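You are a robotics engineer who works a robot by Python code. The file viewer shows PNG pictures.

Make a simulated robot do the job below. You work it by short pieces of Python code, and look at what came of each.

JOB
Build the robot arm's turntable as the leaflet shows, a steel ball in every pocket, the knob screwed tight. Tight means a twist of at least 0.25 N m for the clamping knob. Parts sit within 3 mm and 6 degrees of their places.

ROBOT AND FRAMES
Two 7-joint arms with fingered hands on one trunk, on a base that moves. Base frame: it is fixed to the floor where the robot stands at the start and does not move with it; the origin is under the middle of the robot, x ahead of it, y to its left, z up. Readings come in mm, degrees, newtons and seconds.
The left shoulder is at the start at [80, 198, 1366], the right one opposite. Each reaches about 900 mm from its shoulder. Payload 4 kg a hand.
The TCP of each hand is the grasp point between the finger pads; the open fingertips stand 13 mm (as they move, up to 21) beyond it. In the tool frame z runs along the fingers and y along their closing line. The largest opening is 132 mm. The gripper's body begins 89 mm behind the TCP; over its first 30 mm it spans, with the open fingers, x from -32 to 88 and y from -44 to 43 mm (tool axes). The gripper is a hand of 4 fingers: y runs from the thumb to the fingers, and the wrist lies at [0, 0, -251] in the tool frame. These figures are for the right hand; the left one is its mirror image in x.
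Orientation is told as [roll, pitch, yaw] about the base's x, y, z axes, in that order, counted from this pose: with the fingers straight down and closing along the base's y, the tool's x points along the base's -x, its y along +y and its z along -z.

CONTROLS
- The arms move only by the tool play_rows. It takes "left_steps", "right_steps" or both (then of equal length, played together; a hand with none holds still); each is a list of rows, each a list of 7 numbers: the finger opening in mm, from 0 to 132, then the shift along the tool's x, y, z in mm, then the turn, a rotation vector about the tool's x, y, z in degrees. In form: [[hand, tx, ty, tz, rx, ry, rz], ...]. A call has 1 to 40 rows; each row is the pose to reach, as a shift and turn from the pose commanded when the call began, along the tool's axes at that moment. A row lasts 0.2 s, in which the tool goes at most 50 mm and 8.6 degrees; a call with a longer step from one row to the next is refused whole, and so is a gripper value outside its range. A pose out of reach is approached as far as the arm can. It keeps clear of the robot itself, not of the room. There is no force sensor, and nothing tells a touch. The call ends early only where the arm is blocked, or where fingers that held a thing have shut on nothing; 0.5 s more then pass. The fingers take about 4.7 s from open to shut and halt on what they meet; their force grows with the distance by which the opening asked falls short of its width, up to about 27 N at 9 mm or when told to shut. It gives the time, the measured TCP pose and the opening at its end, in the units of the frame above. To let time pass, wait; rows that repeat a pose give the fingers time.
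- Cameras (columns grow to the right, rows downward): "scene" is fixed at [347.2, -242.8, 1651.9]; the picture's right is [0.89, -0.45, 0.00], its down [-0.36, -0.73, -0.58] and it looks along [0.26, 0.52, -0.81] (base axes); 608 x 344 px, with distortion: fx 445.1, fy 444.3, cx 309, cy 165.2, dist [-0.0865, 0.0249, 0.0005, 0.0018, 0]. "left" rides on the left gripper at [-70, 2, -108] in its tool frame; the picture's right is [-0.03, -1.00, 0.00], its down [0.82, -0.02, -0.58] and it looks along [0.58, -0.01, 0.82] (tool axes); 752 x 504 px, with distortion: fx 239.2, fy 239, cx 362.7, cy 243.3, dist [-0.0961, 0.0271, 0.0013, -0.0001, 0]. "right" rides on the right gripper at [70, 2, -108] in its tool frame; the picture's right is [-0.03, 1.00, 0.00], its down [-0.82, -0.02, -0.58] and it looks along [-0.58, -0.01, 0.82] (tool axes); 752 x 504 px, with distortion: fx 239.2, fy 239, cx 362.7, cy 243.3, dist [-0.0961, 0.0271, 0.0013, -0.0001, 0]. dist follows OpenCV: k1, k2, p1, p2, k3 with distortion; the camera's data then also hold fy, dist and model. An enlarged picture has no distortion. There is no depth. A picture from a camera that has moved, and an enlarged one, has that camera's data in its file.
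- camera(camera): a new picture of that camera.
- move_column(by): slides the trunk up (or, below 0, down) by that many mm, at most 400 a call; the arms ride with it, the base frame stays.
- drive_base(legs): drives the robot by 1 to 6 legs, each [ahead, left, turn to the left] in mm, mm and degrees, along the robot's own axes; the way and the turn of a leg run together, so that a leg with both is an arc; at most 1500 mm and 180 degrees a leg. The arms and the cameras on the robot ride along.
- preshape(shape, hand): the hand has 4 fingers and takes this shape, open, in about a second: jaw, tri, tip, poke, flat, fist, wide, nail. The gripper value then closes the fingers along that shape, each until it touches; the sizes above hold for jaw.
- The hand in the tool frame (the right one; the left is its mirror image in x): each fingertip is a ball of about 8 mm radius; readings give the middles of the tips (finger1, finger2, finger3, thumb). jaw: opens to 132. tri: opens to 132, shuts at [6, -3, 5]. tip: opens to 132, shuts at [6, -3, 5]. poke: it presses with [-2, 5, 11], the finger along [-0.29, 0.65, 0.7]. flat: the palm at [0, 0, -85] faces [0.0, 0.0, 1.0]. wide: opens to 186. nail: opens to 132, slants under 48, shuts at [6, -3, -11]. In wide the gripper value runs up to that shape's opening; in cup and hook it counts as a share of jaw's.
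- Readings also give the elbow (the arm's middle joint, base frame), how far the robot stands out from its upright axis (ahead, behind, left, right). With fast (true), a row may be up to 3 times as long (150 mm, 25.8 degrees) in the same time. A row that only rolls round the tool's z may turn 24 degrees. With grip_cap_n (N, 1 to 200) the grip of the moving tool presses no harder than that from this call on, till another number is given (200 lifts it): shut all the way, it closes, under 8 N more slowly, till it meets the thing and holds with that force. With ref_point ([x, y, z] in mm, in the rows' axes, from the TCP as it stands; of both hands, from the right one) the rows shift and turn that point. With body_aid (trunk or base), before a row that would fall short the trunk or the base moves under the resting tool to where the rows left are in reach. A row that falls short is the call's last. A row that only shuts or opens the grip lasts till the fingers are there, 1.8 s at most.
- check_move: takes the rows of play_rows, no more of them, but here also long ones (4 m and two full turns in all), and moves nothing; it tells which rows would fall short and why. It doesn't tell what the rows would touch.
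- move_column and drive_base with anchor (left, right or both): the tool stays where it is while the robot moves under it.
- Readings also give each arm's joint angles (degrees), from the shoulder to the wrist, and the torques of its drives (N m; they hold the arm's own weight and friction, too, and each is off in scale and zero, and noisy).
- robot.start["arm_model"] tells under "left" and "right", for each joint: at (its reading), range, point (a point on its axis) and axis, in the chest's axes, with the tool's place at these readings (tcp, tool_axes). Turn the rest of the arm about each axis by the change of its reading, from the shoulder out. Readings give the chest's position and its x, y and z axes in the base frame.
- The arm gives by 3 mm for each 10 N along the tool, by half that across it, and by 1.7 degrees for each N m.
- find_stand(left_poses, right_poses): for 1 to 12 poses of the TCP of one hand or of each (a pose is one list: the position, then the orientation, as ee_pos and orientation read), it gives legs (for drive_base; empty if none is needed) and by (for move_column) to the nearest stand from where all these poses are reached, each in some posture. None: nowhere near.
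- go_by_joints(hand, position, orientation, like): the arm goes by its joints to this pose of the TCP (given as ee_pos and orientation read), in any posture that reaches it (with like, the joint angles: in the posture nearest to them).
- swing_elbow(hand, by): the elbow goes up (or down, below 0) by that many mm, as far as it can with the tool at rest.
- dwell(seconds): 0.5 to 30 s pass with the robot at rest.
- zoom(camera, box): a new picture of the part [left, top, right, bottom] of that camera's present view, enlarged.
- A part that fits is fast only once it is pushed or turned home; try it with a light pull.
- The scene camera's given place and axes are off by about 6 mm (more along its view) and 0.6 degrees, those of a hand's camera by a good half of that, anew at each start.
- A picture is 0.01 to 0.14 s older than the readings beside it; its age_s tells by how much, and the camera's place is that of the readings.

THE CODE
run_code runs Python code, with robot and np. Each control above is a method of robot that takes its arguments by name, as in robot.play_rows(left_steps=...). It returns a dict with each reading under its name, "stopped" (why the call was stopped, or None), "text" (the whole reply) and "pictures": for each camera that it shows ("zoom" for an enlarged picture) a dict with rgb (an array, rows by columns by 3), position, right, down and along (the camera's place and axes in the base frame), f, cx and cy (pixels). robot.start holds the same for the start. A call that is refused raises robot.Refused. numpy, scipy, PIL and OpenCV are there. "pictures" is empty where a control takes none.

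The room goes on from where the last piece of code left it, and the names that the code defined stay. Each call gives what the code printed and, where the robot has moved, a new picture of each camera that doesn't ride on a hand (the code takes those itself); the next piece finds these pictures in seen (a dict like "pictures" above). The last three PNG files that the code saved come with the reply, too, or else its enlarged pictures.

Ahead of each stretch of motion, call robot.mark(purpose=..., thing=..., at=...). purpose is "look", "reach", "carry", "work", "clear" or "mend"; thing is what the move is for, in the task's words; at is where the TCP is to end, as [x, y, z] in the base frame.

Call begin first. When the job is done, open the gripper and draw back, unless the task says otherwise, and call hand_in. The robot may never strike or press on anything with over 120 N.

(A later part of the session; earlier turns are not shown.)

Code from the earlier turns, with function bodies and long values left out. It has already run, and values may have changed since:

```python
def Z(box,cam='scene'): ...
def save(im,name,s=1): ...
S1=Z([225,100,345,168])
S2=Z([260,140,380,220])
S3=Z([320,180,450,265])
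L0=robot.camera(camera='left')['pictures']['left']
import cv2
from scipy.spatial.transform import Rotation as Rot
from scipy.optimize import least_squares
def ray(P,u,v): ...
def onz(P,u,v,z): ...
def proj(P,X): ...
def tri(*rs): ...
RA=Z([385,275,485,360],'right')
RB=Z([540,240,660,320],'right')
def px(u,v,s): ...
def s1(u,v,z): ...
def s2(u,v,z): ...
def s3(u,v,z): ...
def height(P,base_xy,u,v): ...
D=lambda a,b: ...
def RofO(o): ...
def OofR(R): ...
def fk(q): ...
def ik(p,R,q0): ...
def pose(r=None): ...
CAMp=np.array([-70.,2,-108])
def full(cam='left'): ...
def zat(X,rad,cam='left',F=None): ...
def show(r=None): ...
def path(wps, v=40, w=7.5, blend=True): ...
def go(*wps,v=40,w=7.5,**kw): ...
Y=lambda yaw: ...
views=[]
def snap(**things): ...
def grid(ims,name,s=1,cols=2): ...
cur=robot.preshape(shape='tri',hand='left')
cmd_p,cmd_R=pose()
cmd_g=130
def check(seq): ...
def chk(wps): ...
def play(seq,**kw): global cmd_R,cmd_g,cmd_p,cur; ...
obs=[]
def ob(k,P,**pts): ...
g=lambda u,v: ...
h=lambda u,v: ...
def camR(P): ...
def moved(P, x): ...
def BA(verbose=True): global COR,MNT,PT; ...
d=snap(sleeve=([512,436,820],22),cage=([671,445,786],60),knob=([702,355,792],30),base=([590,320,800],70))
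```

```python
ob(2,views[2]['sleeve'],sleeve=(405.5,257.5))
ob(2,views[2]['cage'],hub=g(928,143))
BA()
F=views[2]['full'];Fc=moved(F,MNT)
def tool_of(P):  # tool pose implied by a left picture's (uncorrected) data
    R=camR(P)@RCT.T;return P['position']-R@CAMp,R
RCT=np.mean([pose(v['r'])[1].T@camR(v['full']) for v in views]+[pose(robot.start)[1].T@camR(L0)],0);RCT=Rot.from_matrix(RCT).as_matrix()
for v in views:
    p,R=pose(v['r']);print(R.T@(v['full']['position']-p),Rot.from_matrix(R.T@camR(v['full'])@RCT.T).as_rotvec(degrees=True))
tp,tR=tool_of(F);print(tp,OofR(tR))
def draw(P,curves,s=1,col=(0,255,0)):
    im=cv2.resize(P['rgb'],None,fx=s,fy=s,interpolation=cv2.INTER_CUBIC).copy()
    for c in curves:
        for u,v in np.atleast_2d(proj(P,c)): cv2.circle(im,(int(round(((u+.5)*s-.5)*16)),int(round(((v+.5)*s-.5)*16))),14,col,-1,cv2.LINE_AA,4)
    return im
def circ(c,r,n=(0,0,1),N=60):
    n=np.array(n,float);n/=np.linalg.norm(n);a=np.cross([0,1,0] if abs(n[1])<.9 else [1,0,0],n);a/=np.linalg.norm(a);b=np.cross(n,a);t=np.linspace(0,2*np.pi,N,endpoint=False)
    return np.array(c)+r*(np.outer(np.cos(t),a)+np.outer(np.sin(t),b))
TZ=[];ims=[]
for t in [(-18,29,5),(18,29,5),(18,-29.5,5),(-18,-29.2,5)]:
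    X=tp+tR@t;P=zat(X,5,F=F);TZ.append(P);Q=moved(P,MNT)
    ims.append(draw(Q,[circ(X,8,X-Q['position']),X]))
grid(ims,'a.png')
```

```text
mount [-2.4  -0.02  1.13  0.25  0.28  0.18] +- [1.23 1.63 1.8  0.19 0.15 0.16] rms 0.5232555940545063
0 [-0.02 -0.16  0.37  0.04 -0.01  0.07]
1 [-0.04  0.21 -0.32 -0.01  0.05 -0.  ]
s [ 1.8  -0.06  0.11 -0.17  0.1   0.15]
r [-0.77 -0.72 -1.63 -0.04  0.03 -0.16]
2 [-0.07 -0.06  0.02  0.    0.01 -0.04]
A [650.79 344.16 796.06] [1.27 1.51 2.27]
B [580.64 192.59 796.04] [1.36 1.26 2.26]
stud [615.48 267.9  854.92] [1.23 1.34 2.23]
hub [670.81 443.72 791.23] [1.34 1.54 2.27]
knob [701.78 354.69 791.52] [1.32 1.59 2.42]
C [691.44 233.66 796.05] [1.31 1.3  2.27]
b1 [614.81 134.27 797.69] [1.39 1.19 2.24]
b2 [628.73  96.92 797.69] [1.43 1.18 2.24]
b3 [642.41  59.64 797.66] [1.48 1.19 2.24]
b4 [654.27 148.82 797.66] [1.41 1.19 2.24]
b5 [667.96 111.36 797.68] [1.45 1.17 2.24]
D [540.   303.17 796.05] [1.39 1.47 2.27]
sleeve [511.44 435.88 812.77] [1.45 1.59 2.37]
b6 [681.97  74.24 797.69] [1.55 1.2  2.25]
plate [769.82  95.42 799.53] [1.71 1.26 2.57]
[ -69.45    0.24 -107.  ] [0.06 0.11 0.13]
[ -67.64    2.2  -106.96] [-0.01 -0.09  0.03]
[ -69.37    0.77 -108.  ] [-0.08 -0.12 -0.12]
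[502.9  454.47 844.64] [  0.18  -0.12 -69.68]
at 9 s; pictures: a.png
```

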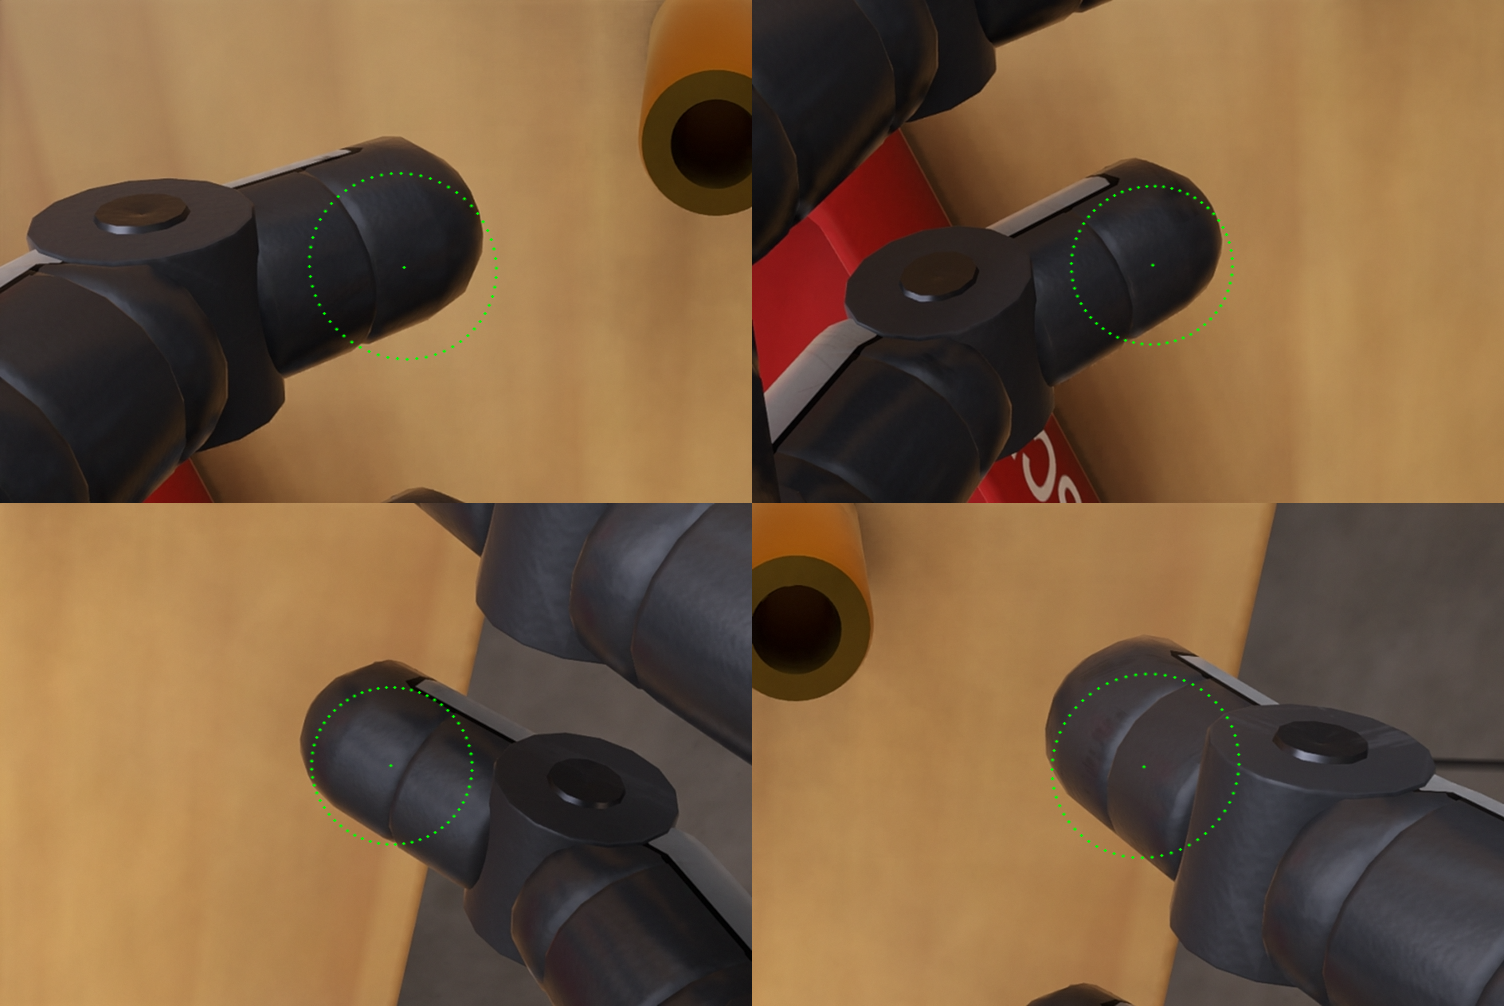

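```python
tipobs=list(zip(TZ,[(-18,29,5),(18,29,5),(18,-29.5,5),(-18,-29.2,5)],[(391,238),g(1141,238),g(380,742),g(1138,734)]))
extra_res=[]
def BA(verbose=True,only=None):
    global COR,PT,MNT,CV
    keys=list(dict.fromkeys(o[0] for o in obs));names=list(dict.fromkeys(o[2] for o in obs))
    X0=[]
    for n in names:
        o=[o for o in obs if o[2]==n][0];X0.append(PT.get(n,onz(o[1],o[3],o[4],805)))
    nk=len(keys)
    def unpack(x): return x[:6],{k:x[6+6*i:12+6*i] for i,k in enumerate(keys)},{n:x[6+6*nk+3*i:9+6*nk+3*i] for i,n in enumerate(names)}
    def f(x):
        m,c,X=unpack(x);r=[];cache={}
        for k,P,n,u,v in obs:
            if id(P) not in cache: cache[id(P)]=moved(P,c[k]+(0 if isinstance(k,str) else m))
            Q=cache[id(P)];dist=np.linalg.norm(X[n]-Q['position'])
            r+=list((proj(Q,X[n])-[u,v])/np.hypot(0.7,0.12*P['f']/dist))
        for P,t,uv in tipobs:
            tp,tR=tool_of(P);r+=list((proj(moved(P,m),tp+tR@t)-uv)/[5,12])
        r+=list(m/[2.5,2.5,2.5,.3,.3,.3])
        for k in keys:
            r+=list(c[k]/({'s':[4,4,7,.4,.4,.4],'r':[2.5,2.5,2.5,.3,.3,.3]}.get(k,[.7,.7,.7,.1,.1,.1])))
            if not isinstance(k,str):
                tp,tR=tool_of(moved(views[k]['full'],c[k]));p,R=pose(views[k]['r'])
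                r+=list((tp-p)/.7)+list(Rot.from_matrix(tR@R.T).as_rotvec(degrees=True)/.1)
        for grp in ('ABCD',['b1','b2','b3','b4','b5','b6']):
            zz=np.array([X[n][2] for n in grp]);r+=list((zz-zz.mean())/0.1)
        for e in extra_res: r+=list(e(m,c,X))
        return np.array(r)
    s=least_squares(f,np.r_[np.zeros(6+6*nk),np.ravel(X0)])
    MNT,c,PT=unpack(s.x);sd=np.sqrt(np.diag(np.linalg.inv(s.jac.T@s.jac)));ms,_,ps=unpack(sd);CV=c
    COR={k:c[k]+(0 if isinstance(k,str) else MNT) for k in keys}
    if verbose:
        print('mount',MNT,'+-',ms,'rms',np.sqrt(np.mean(s.fun[:2*len(obs)]**2)))
        for k in keys: print(k,c[k])
        for n in only or names: print(n,PT[n],ps[n])
        for i,o in enumerate(obs):
            if np.abs(s.fun[2*i:2*i+2]).max()>2.5: print('outlier',o[0],o[2],s.fun[2*i:2*i+2])
BA()
tp,tR=tool_of(moved(views[2]['full'],CV[2]));print('tool',tp,OofR(tR),'sleeve in tool',tR.T@(PT['sleeve']-tp))
P=zat([508,445,825],30,'scene');Q=moved(P,COR['s']);S4=P
save(draw(Q,[circ(tp+tR@t,8,tp+tR@t-Q['position'],30) for t in cur['left_fingertips']]+[circ(PT['sleeve'],7.5,N=30)],2),'a.png')
Q=moved(views[2]['sleeve'],COR[2]);s_=PT['sleeve']
save(draw(Q,[circ(s_,7.5),circ(s_,4.7),circ(s_-[0,0,36],8),circ(s_-[0,0,3],8)],1.5),'b.png')
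```

```text
mount [-1.46  2.25  1.91  0.24  0.27  0.3 ] +- [0.35 0.67 0.87 0.17 0.11 0.13] rms 0.5438953746658116
0 [-0.85 -0.24 -0.34  0.08 -0.01 -0.02]
1 [-0.13 -0.37 -1.18 -0.04  0.03 -0.02]
s [ 0.9  -0.66 -2.07 -0.17  0.05  0.21]
r [-0.78 -1.41 -3.09 -0.    0.09 -0.15]
2 [-0.43 -0.29 -0.34 -0.05 -0.01  0.05]
A [649.45 345.04 796.76] [0.59 0.86 1.26]
B [579.06 193.35 796.73] [0.66 0.6  1.26]
stud [614.01 268.68 855.78] [0.54 0.71 1.26]
hub [669.58 444.98 791.69] [0.65 0.84 1.23]
knob [700.39 355.31 792.53] [0.74 1.   1.49]
C [690.08 234.39 796.75] [0.73 0.72 1.26]
b1 [613.33 134.92 798.18] [0.77 0.62 1.43]
b2 [627.25  97.51 798.17] [0.83 0.61 1.44]
b3 [640.94  60.16 798.15] [0.91 0.63 1.44]
b4 [652.86 149.49 798.14] [0.81 0.63 1.44]
b5 [666.57 111.96 798.16] [0.88 0.62 1.44]
D [538.46 304.18 796.75] [0.62 0.79 1.26]
sleeve [509.95 437.77 812.92] [0.57 0.84 1.35]
b6 [680.52  74.8  798.17] [1.01 0.68 1.44]
plate [768.64  96.07 799.8 ] [1.36 0.81 1.79]
tool [503.45 454.31 844.81] [  0.16  -0.07 -69.73] sleeve in tool [-17.73   0.28  31.92]
at 9 s; pictures: a.png, b.png
```

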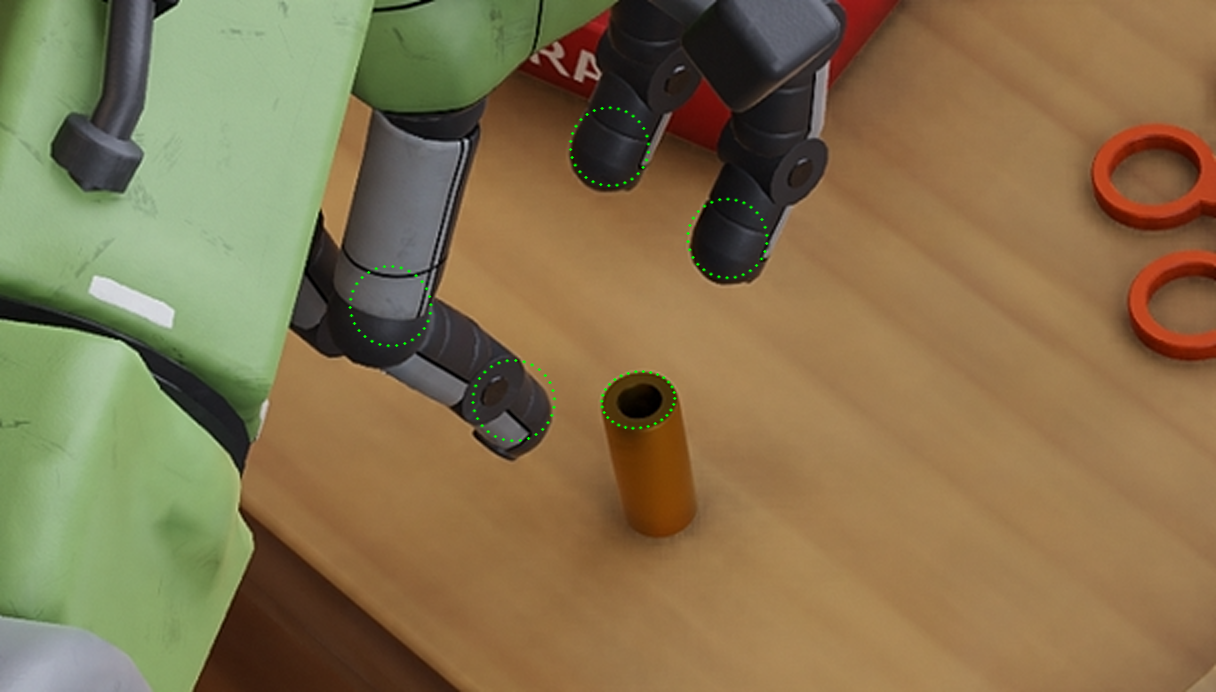

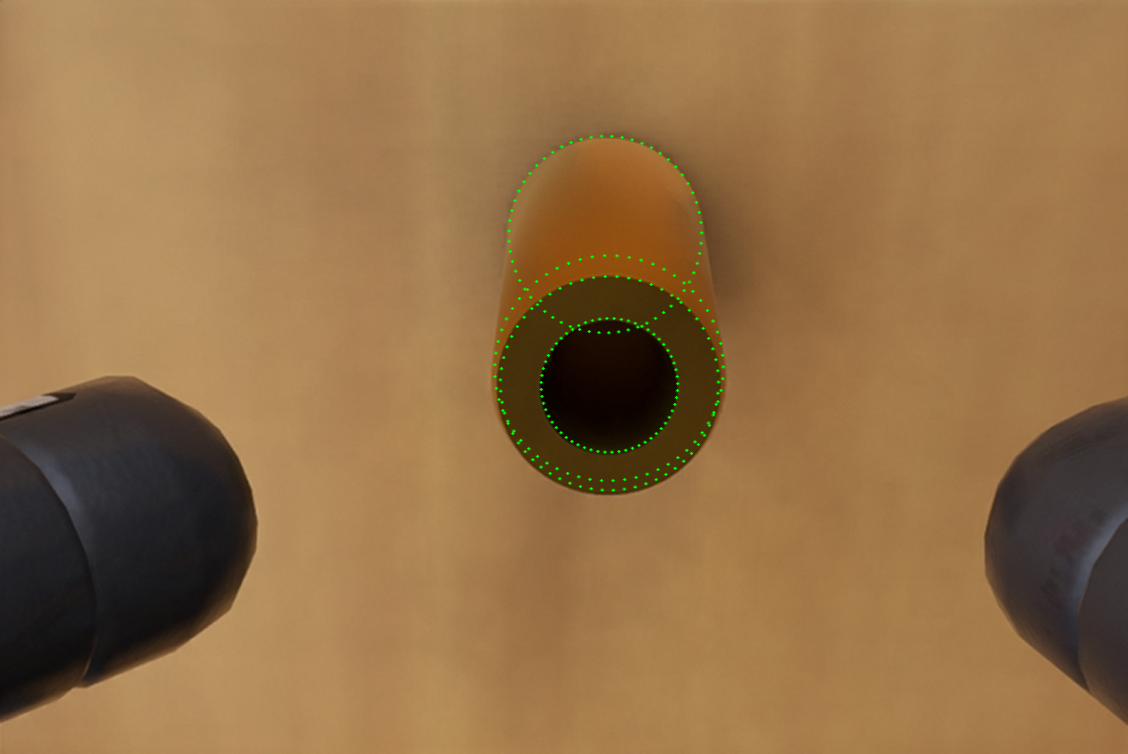

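```python
cmd_p=np.array([503.6,454.3,844.9]);cmd_R=RofO([0.1,-0.05,-69.75])
def at(X,R,off=(-18,0,5)): return np.array(X,float)-R@np.array(off,float)
pg=at(PT['sleeve']-[0,0,9],Y(-70));print(pg)
robot.mark(purpose='reach',thing='brass sleeve',at=pg.tolist())
go((pg,Y(-70),26,12))
d=snap(sleeve=(PT['sleeve']-[0,0,10],22),cage=([671,445,786],50))
tp,tR=tool_of(d['full']);print(tp,OofR(tR))
P=zat([508,445,805],30,'scene');Q=moved(P,COR['s']);save(draw(Q,[circ(tp+tR@t,8,tp+tR@t-Q['position'],30) for t in cur['left_fingertips']],2),'b.png')
Q=moved(d['sleeve'],MNT);s_=PT['sleeve']
save(draw(Q,[circ(s_,7.5),circ(s_,4.7),circ(s_-[0,0,36],8),circ(s_-[0,0,9],8,N=4)],1.5),'a.png')
```

```text
[503.79 454.68 808.92]
t 10.8 pos [503.2, 453.0, 809.7] ori [0.1, -0.1, -70.3] grip 26.2 stopped None | cmd [503.79 454.68 808.92] [  0.   0. -70.]
  tips [[-18.1, 20.8, 6.2], [18.8, 20.9, 5.4], [17.8, -20.5, 4.9], [-18.7, -20.5, 4.9]] 
  q [78.5, -11.1, 27.3, 82.8, 42.7, -122.9, 8.8] tau [0.8, 6.7, 9.92, 5.28, -0.1, 0.12, -0.13]
[501.95 453.31 809.1 ] [  0.09  -0.25 -70.23]
at 11 s; pictures: scene, b.png, a.png
```

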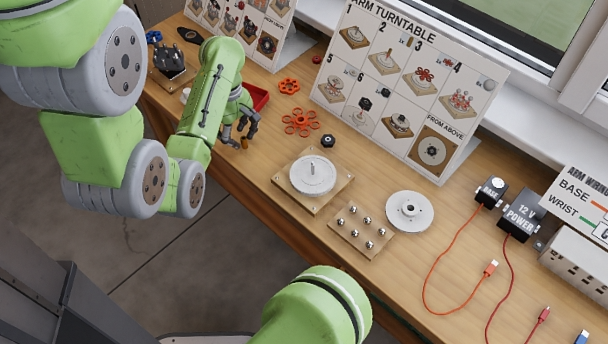

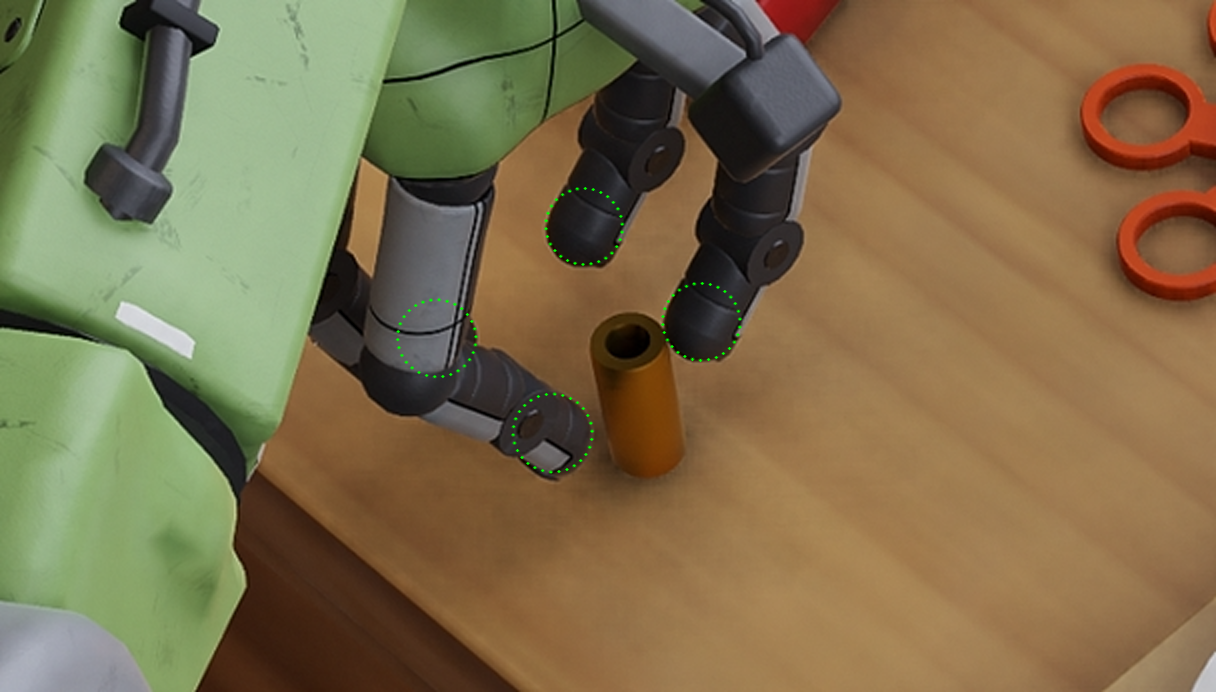

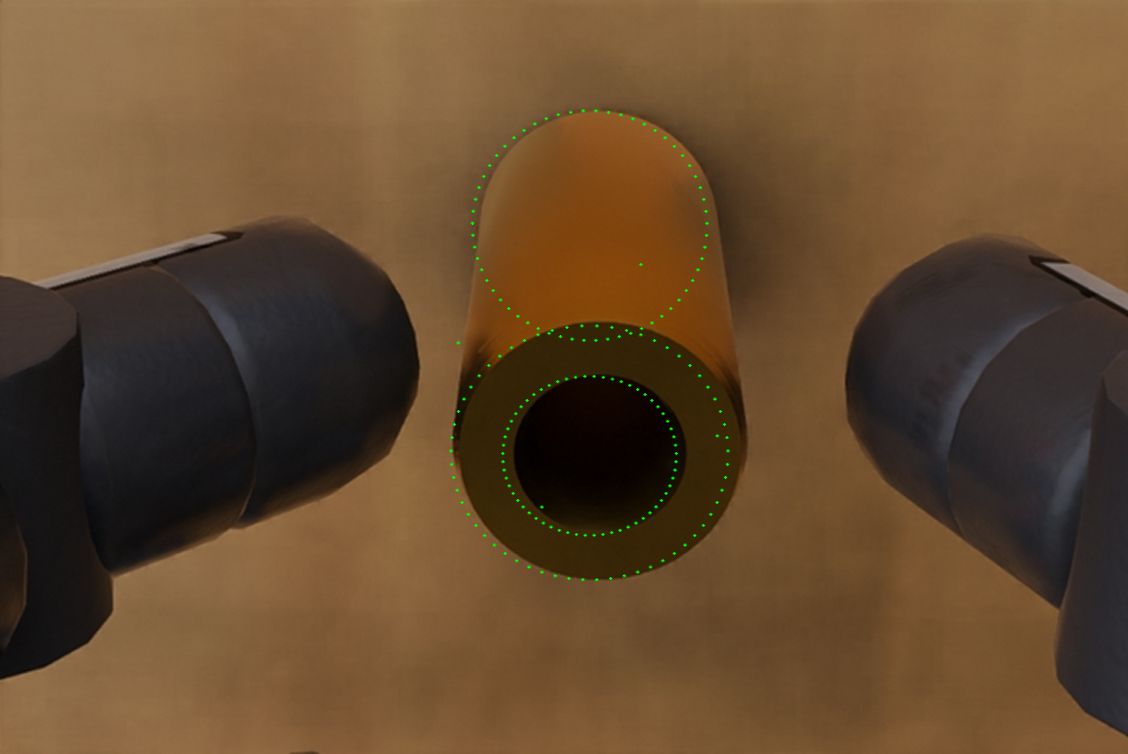

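```python
ob(3,views[3]['sleeve'],sleeve=px(600,453,1.5))
p1=cmd_p+cmd_R@[0.5,1.6,0]
play([(24,p1,cmd_R),(21,p1,cmd_R),(7,p1,cmd_R)],grip_cap_n=12);show()
d=snap(sleeve=(PT['sleeve']-[0,0,10],22))
tp,tR=tool_of(d['full']);print(tp,OofR(tR))
P=zat([508,445,805],30,'scene');Q=moved(P,COR['s']);save(draw(Q,[circ(s_,7.5,N=20),circ(s_-[0,0,36],8,N=20)],2),'b.png')
Q=moved(d['sleeve'],MNT)
save(draw(Q,[circ(s_,7.5),circ(s_,4.7),circ(s_-[0,0,36],8)],1.5),'a.png');grid([d['full'],views[3]['cage']],'c.png')
```

```text
t 12.4 pos [504.0, 454.6, 812.1] ori [0.1, -0.1, -70.3] grip 12.3 stopped None | cmd [505.12 455.7  808.92] [  0.   0. -70.]
  tips [[-18.2, 13.0, 4.1], [17.4, 6.8, 1.5], [18.1, -6.3, 2.0], [-18.2, -12.8, 4.6]] 
  q [78.4, -10.7, 27.3, 82.5, 42.7, -122.8, 8.8] tau [1.15, 6.99, 10.28, 5.53, -0.02, 0.05, -0.08]
[503.79 455.16 810.84] [ -0.02  -0.13 -70.23]
at 12 s; pictures: scene, b.png, a.png, c.png
```

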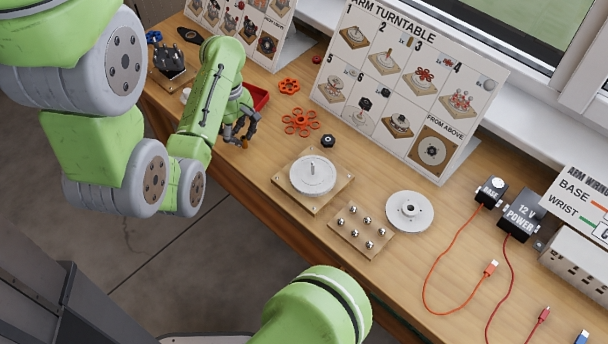

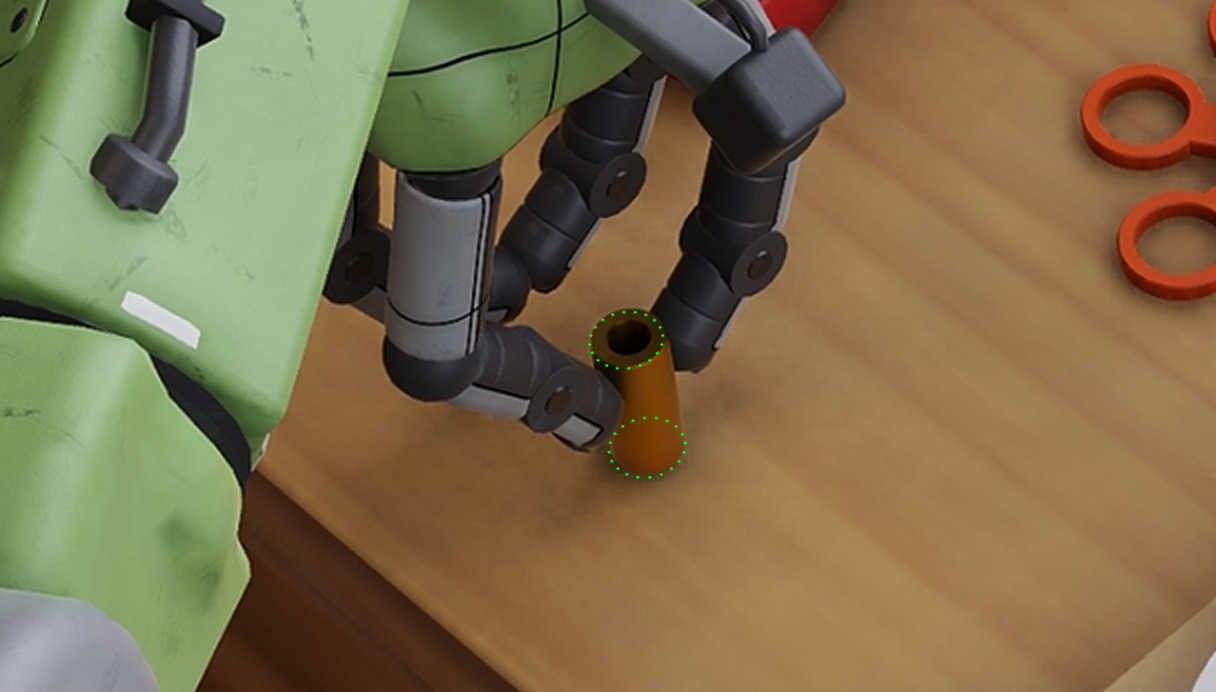

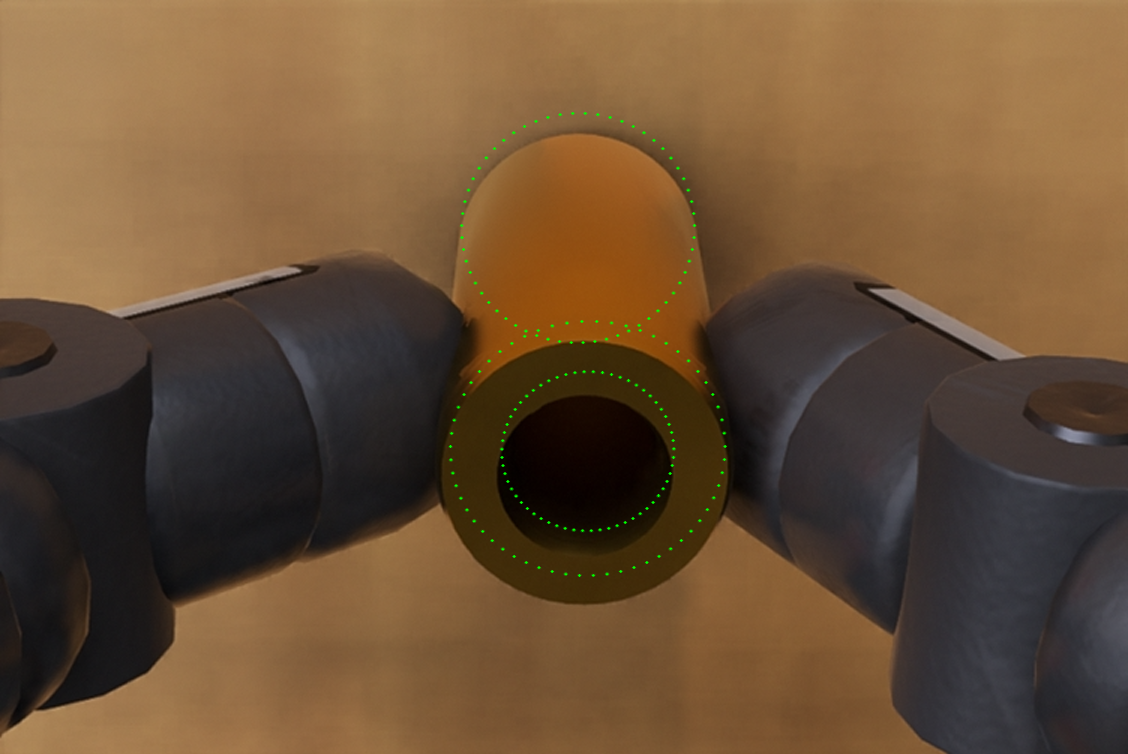

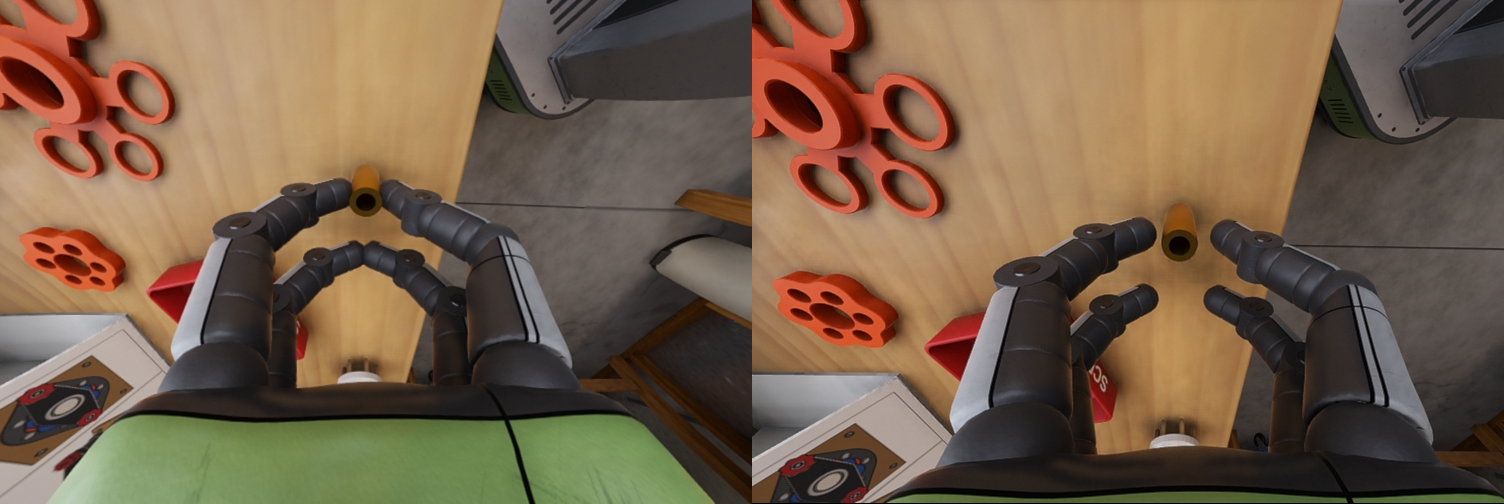

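```python
ph=at(PT['stud']+[0,0,7],Y(-70),(-17.5,0,31));print(ph)
robot.mark(purpose='carry',thing='brass sleeve',at=(ph-[0,0,50]).tolist())
go((cmd_p+[0,0,25],Y(-70),7,15),([560,375,900],Y(-70),7,35),(ph+[0,0,6],Y(-70),7,30),(ph,Y(-70),7,6))
d=snap(sleeve=(PT['stud']+[0,0,15],22),base=([614,269,811],62),knob=(PT['knob'],25),A=(PT['A'],15),D=(PT['D'],15))
tp,tR=tool_of(d['full']);print(tp,OofR(tR))
S5=zat(PT['stud'],30,'scene');save(S5['rgb'],'b.png',2)
grid([d['sleeve'],d['base'],d['knob'],d['full']],'a.png')
```

```text
[608.03 285.12 893.78]
t 15.2 pos [608.5, 282.3, 897.1] ori [0.1, 0.0, -70.3] grip 11.2 stopped None | cmd [608.03 285.12 893.78] [  0.   0. -70.]
  tips [[-18.2, 13.0, 4.1], [17.4, 6.8, 1.5], [18.1, -6.3, 2.0], [-18.2, -12.8, 4.6]] 
  q [45.2, -24.2, 51.1, 83.5, 56.0, -142.7, 55.5] tau [1.57, 5.42, 10.95, 5.63, 0.0, 0.15, -0.13]
[608.73 284.88 896.88] [ -0.03  -0.18 -70.25]
at 15 s; pictures: scene, b.png, a.png
```

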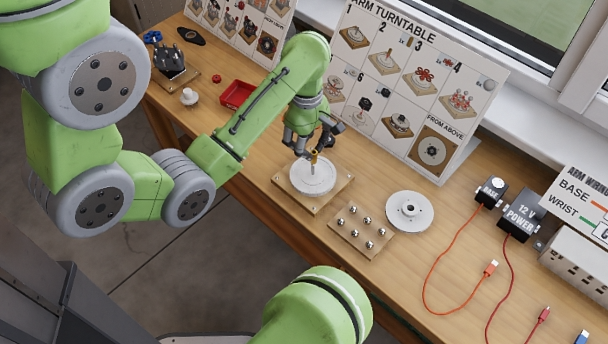

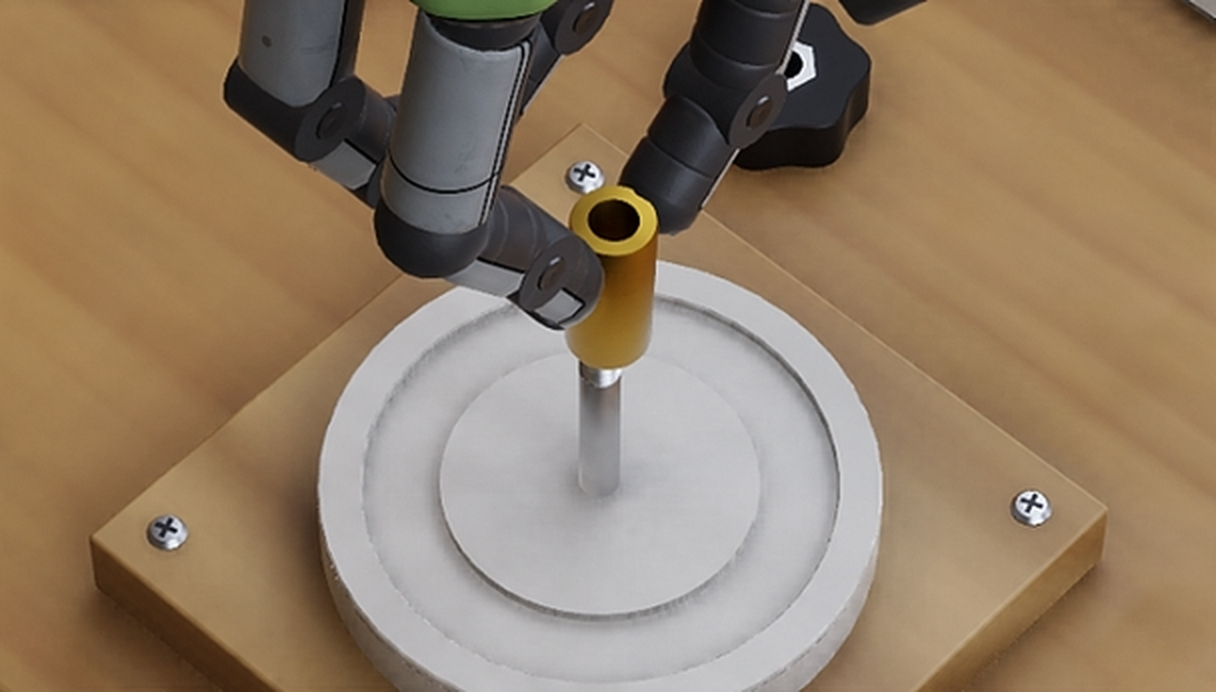

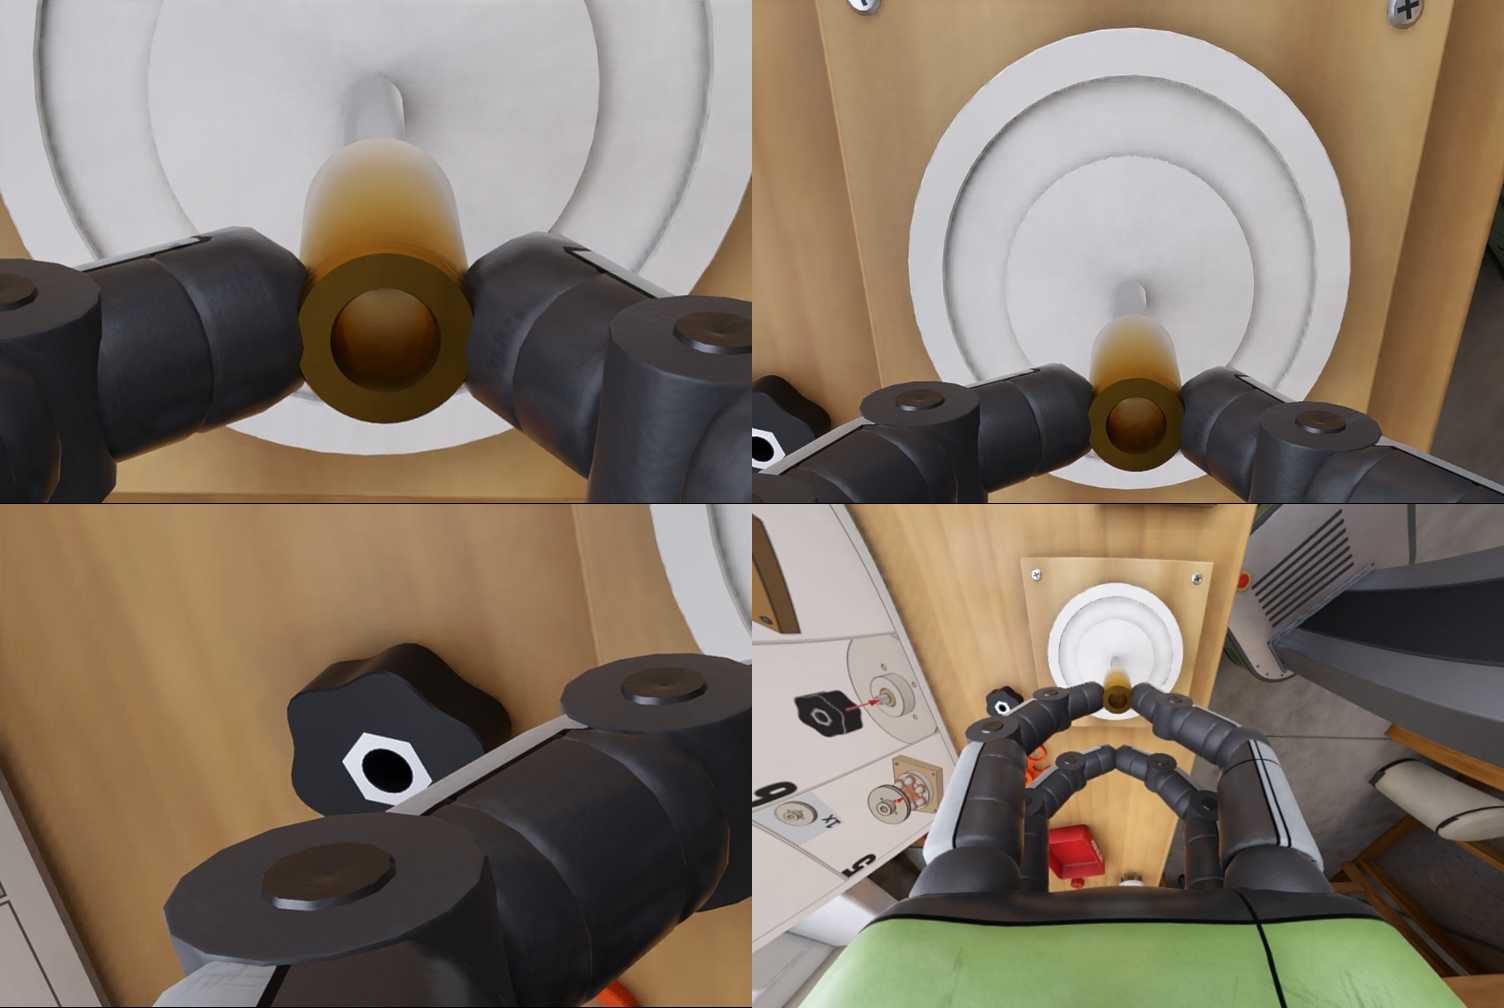

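```python
from scipy.ndimage import map_coordinates,gaussian_filter
def edges(P,pts,win=6,thr=6):
    uv=proj(P,pts);t=np.roll(uv,-1,0)-np.roll(uv,1,0);t/=np.linalg.norm(t,axis=1)[:,None];n=np.c_[t[:,1],-t[:,0]]
    im=gaussian_filter(P['rgb'].astype(float),(0.7,0.7,0));H,W=im.shape[:2];s=np.arange(-win,win+.01,.25);out=[]
    for i in range(len(uv)):
        q=uv[i]+np.outer(s,n[i])
        if q.min()<1 or q[:,0].max()>W-2 or q[:,1].max()>H-2: continue
        v=np.stack([map_coordinates(im[...,c],[q[:,1],q[:,0]],order=1) for c in range(3)],1)
        gr=gaussian_filter(np.linalg.norm(np.gradient(v,.25,axis=0),axis=1),2);k=gr.argmax()
        if gr[k]>thr and 1<k<len(s)-2: out.append(q[k])
    return np.array(out).reshape(-1,2)
def rays(P,E):
    d=P['along']+np.outer((E[:,0]-P['cx'])/P['f'],P['right'])+np.outer((E[:,1]-P['cy'])/P['f'],P['down']);return d/np.linalg.norm(d,axis=1)[:,None]
def cres(P,E,c,r,n=(0,0,1)):
    d=rays(P,E);n=np.array(n,float);X=P['position']+d*(((c-P['position'])@n)/(d@n))[:,None];return np.linalg.norm(X-c,axis=1)-r
def fitc(P,c,r,free='z',wins=(12,5,3),N=180,mask=None,thr=6):
    c=np.array(c,float)
    for w in wins:
        E=edges(P,circ(c,r,N=N),w,thr)
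        if mask is not None: E=E[mask(E)]
        sc=np.linalg.norm(c-P['position'])/P['f']
        un=(lambda x:(x,r)) if free=='z' else (lambda x:(np.r_[x[:2],c[2]],x[2] if free=='r' else r))
        x=c.copy() if free=='z' else np.r_[c[:2],r]
        for fs in (w/3,0.5): x=least_squares(lambda x:cres(P,E,*un(x)),x,loss='cauchy',f_scale=fs*sc).x
        c,r=un(x)
    e=cres(P,E,c,r);inl=np.abs(e)<1.2*sc
    return c,r,E[inl]
cen=np.r_[PT['stud'][:2],810.]
res={}
for k,P in [(0,views[0]['base']),(1,views[1]['base']),('s',S2),(5,views[5]['base'])]:
    Q=moved(P,COR.get(k,MNT));c,r,E=fitc(Q,cen,54,'r');res[k]=(P,E);print(k,c,round(r,3),len(E))
for n in 'BC':
    views[5][n]=zat(PT[n],8)
grid([views[5]['B'],views[5]['C'],draw(Q,[circ(c,r)])],'a.png')
```

```text
0 [614.2  268.87 810.  ] 53.898 178
1 [614.3  268.99 810.  ] 53.782 180
s [614.13 268.94 810.  ] 53.953 176
5 [614.28 270.11 810.  ] 53.865 142
at 15 s; pictures: a.png
```

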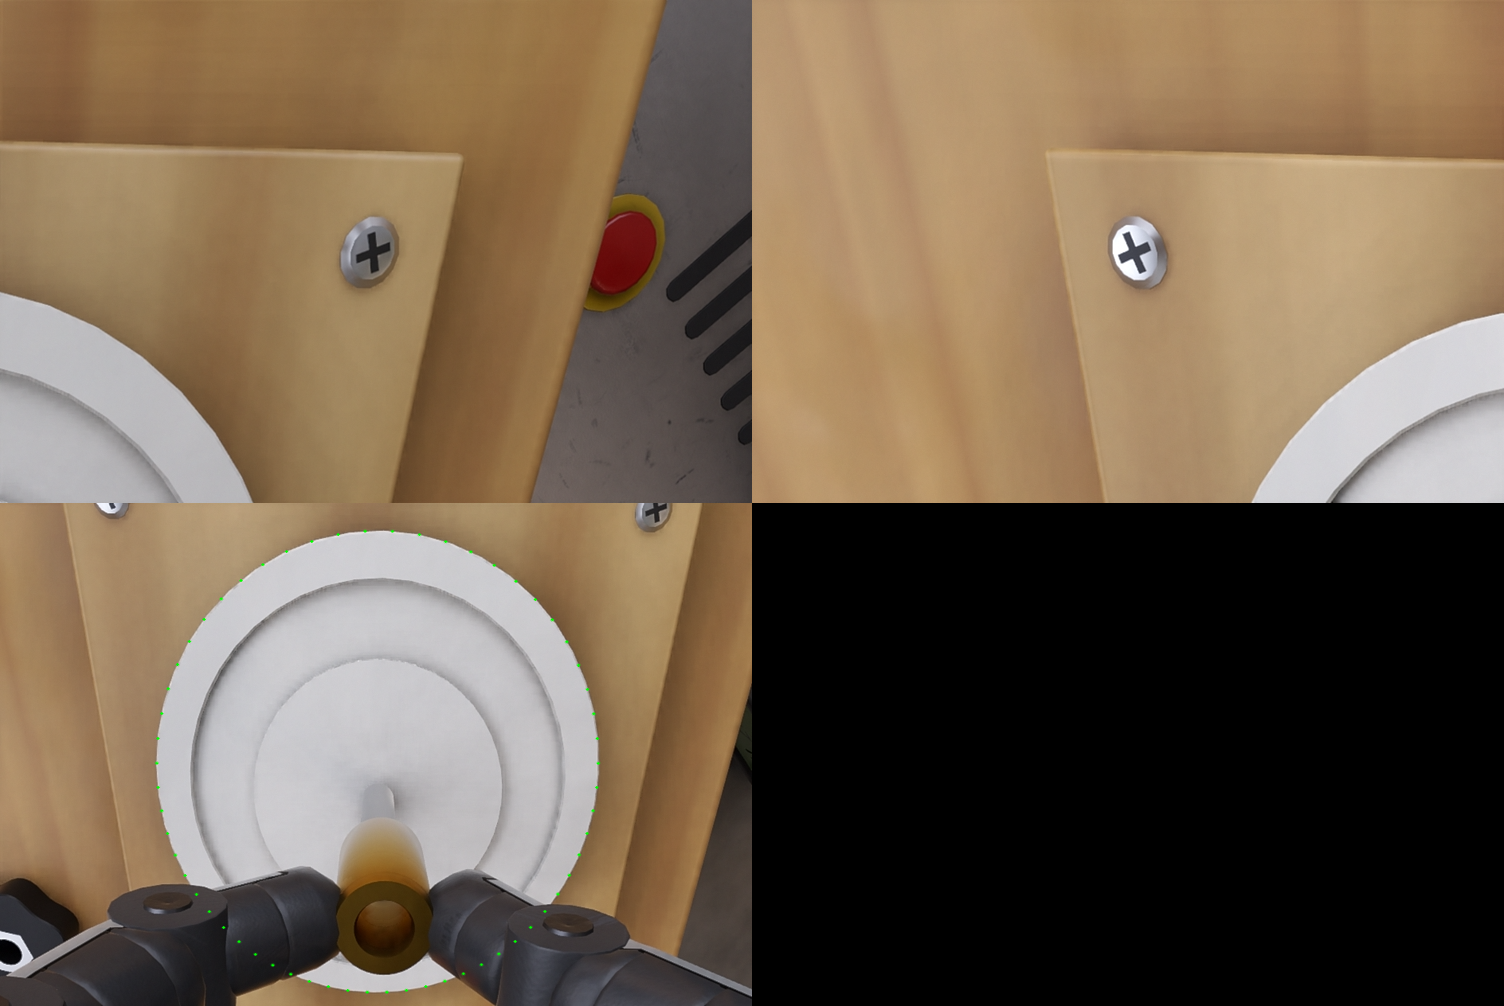

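```python
def obc(k,P,name,c,r,**kw):
    Q=moved(P,COR.get(k,MNT));c,r,E=fitc(Q,c,r,'r',**kw);ob(k,P,**{name:tuple(proj(Q,c))});return c,r,E
for k,P in [(0,views[0]['base']),(1,views[1]['base']),('s',S2),(5,views[5]['base'])]: obc(k,P,'race',cen,54)
ob(5,views[5]['B'],B=(373,252.5));ob(5,views[5]['C'],C=g(1134.5,252.5));ob(5,views[5]['knob'],knob=(387,771-504))
ob('s',S5,A=px(584,174,2),D=px(166,529,2),C=px(1031,504,2))
ob(5,views[5]['sleeve'],held1=(385,339));ob('s',S5,held1=px(613.5,219.5,2))
extra_res.append(lambda m,c,X:(X['race'][:2]-X['stud'][:2])/0.1)
BA(only=['race','stud','held1','sleeve','hub','knob'])
Qh=moved(views[5]['sleeve'],COR[5]);Qs=moved(S5,COR['s'])
t_=PT['held1'];print(fitc(Qh,t_,4.7,'r',wins=(4,3))[:2],fitc(Qs,t_,4.7,'r',wins=(3,2))[:2])
b_=t_-[0,0,36]
uvb=proj(Qh,b_);print('bottom hand',fitc(Qh,b_,8,'xy',wins=(8,4),mask=lambda E:E[:,1]<uvb[1]-10,thr=2)[:2])
uvs=proj(Qs,b_);print('bottom scene',fitc(Qs,b_,8,'xy',wins=(4,3),mask=lambda E:E[:,1]>uvs[1]+3,thr=3)[:2])
cv=[circ(t_,7.5),circ(t_,4.7),circ(b_,8),circ(PT['stud'],3,N=20),circ(PT['race'],4,N=20)]
save(draw(Qh,cv,1.5),'a.png');save(draw(Qs,cv,3)[200:850,600:1200],'b.png')
```

```text
mount [-1.45  2.28  1.92  0.24  0.27  0.27] +- [0.33 0.6  0.85 0.12 0.1  0.11] rms 0.5445757908460516
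0 [-0.83 -0.18 -0.42  0.06 -0.03  0.02]
1 [-0.06 -0.25 -1.35 -0.02  0.02  0.02]
s [ 1.79  0.04 -1.03 -0.13  0.01  0.25]
r [-0.66 -1.29 -3.04 -0.    0.1  -0.13]
2 [-0.42 -0.38 -0.52 -0.04 -0.02  0.05]
3 [-0.54  0.01 -0.42 -0.07 -0.04  0.02]
5 [ 0.6  -1.22 -0.36 -0.06 -0.01 -0.09]
race [614.17 268.84 810.35] [0.45 0.62 1.22]
stud [614.13 268.82 855.7 ] [0.45 0.62 1.14]
held1 [615.12 265.95 895.23] [0.45 0.71 1.27]
sleeve [510.09 437.47 813.4 ] [0.48 0.79 1.28]
hub [669.54 444.87 792.08] [0.53 0.78 1.15]
knob [700.26 355.1  793.05] [0.58 0.89 1.37]
(array([615.05, 266.13, 895.23]), np.float64(4.677174908810395)) (array([614.99, 266.07, 895.23]), np.float64(4.631665738972492))
bottom hand (array([614.56, 265.5 , 859.23]), 8)
bottom scene (array([614.71, 267.56, 859.23]), 8)
at 15 s; pictures: a.png, b.png
```

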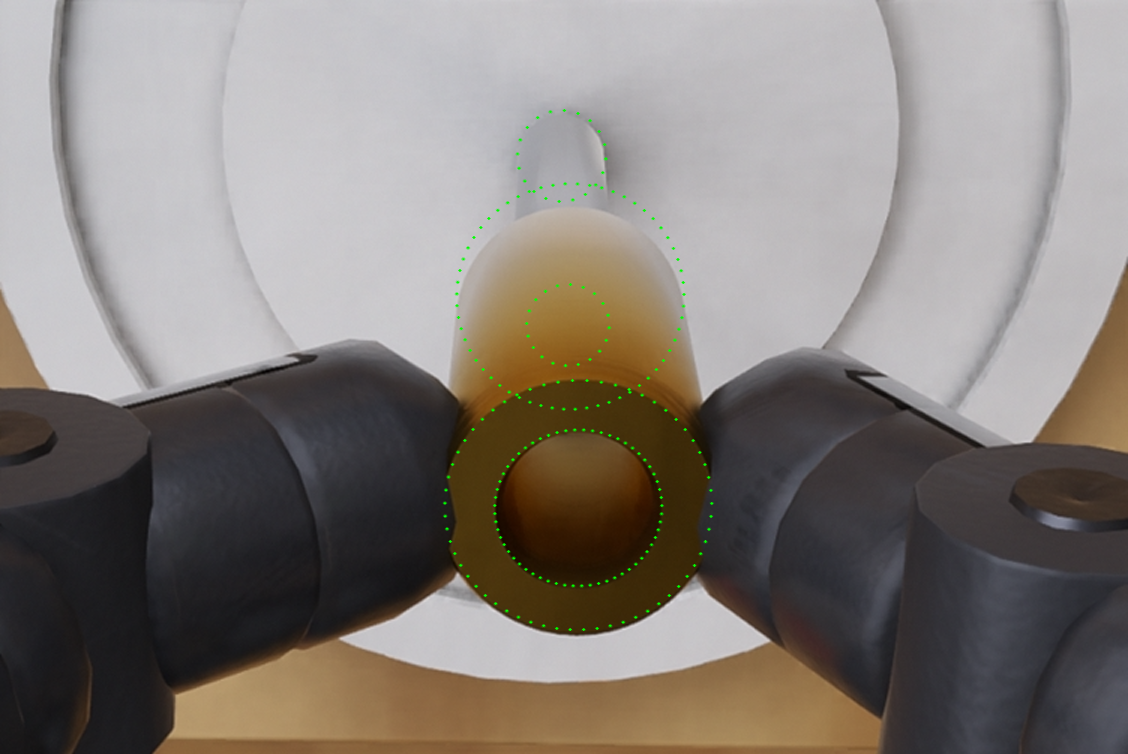

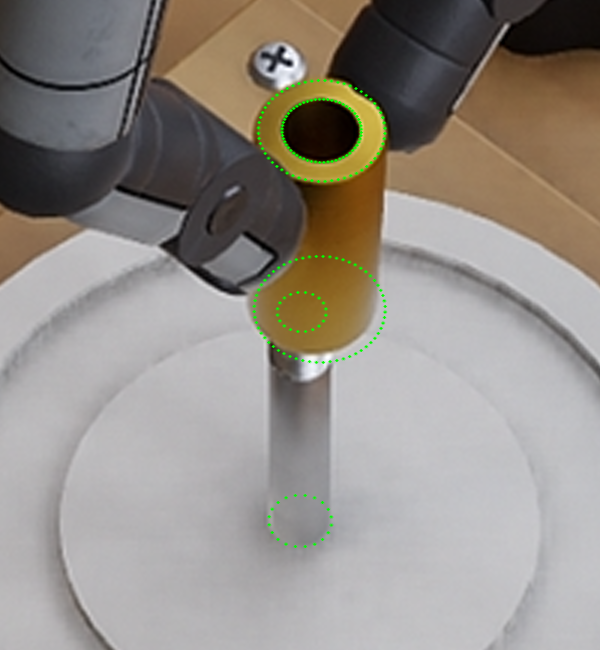

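```python
P=zat(PT['stud']+[0,0,15],22);Qh=moved(P,COR[5]);print(P['position'],views[5]['full']['position'])
print(fitc(Qh,t_,4.7,'r',wins=(6,3))[:2])
b_=np.array([614.6,267.6,859.2]);uvb=proj(Qh,b_);b2,_,E=fitc(Qh,b_,8,'xy',wins=(5,3),mask=lambda E:E[:,1]<uvb[1]-5,thr=1.5);print(b2,len(E))
tp,tR=tool_of(moved(views[5]['full'],CV[5]));print(tp,'top in tool',tR.T@(t_-tp),'bottom',tR.T@(b2-tp))
Q4=moved(views[4]['sleeve'],MNT);tp4,tR4=tool_of(views[4]['full']);c4=fitc(Q4,onz(Q4,*px(585,474,1.5),814),4.68,'z',wins=(5,3),thr=2)[0];print('before',tR4.T@(c4-tp4))
save(draw(Qh,[circ(t_,4.7),circ(b2,8)],1.5),'a.png')
```

```text
[ 634.2  220.  1005.1] [ 634.2  220.  1005.1]
(array([615.06, 266.13, 895.23]), np.float64(4.679610155422452))
[614.57 267.39 859.2 ] 86
[608.6  283.66 896.54] top in tool [-18.87   0.13   1.36] bottom [-17.25   0.08  37.38]
before [-18.43   0.14  -5.17]
at 15 s; pictures: a.png
```

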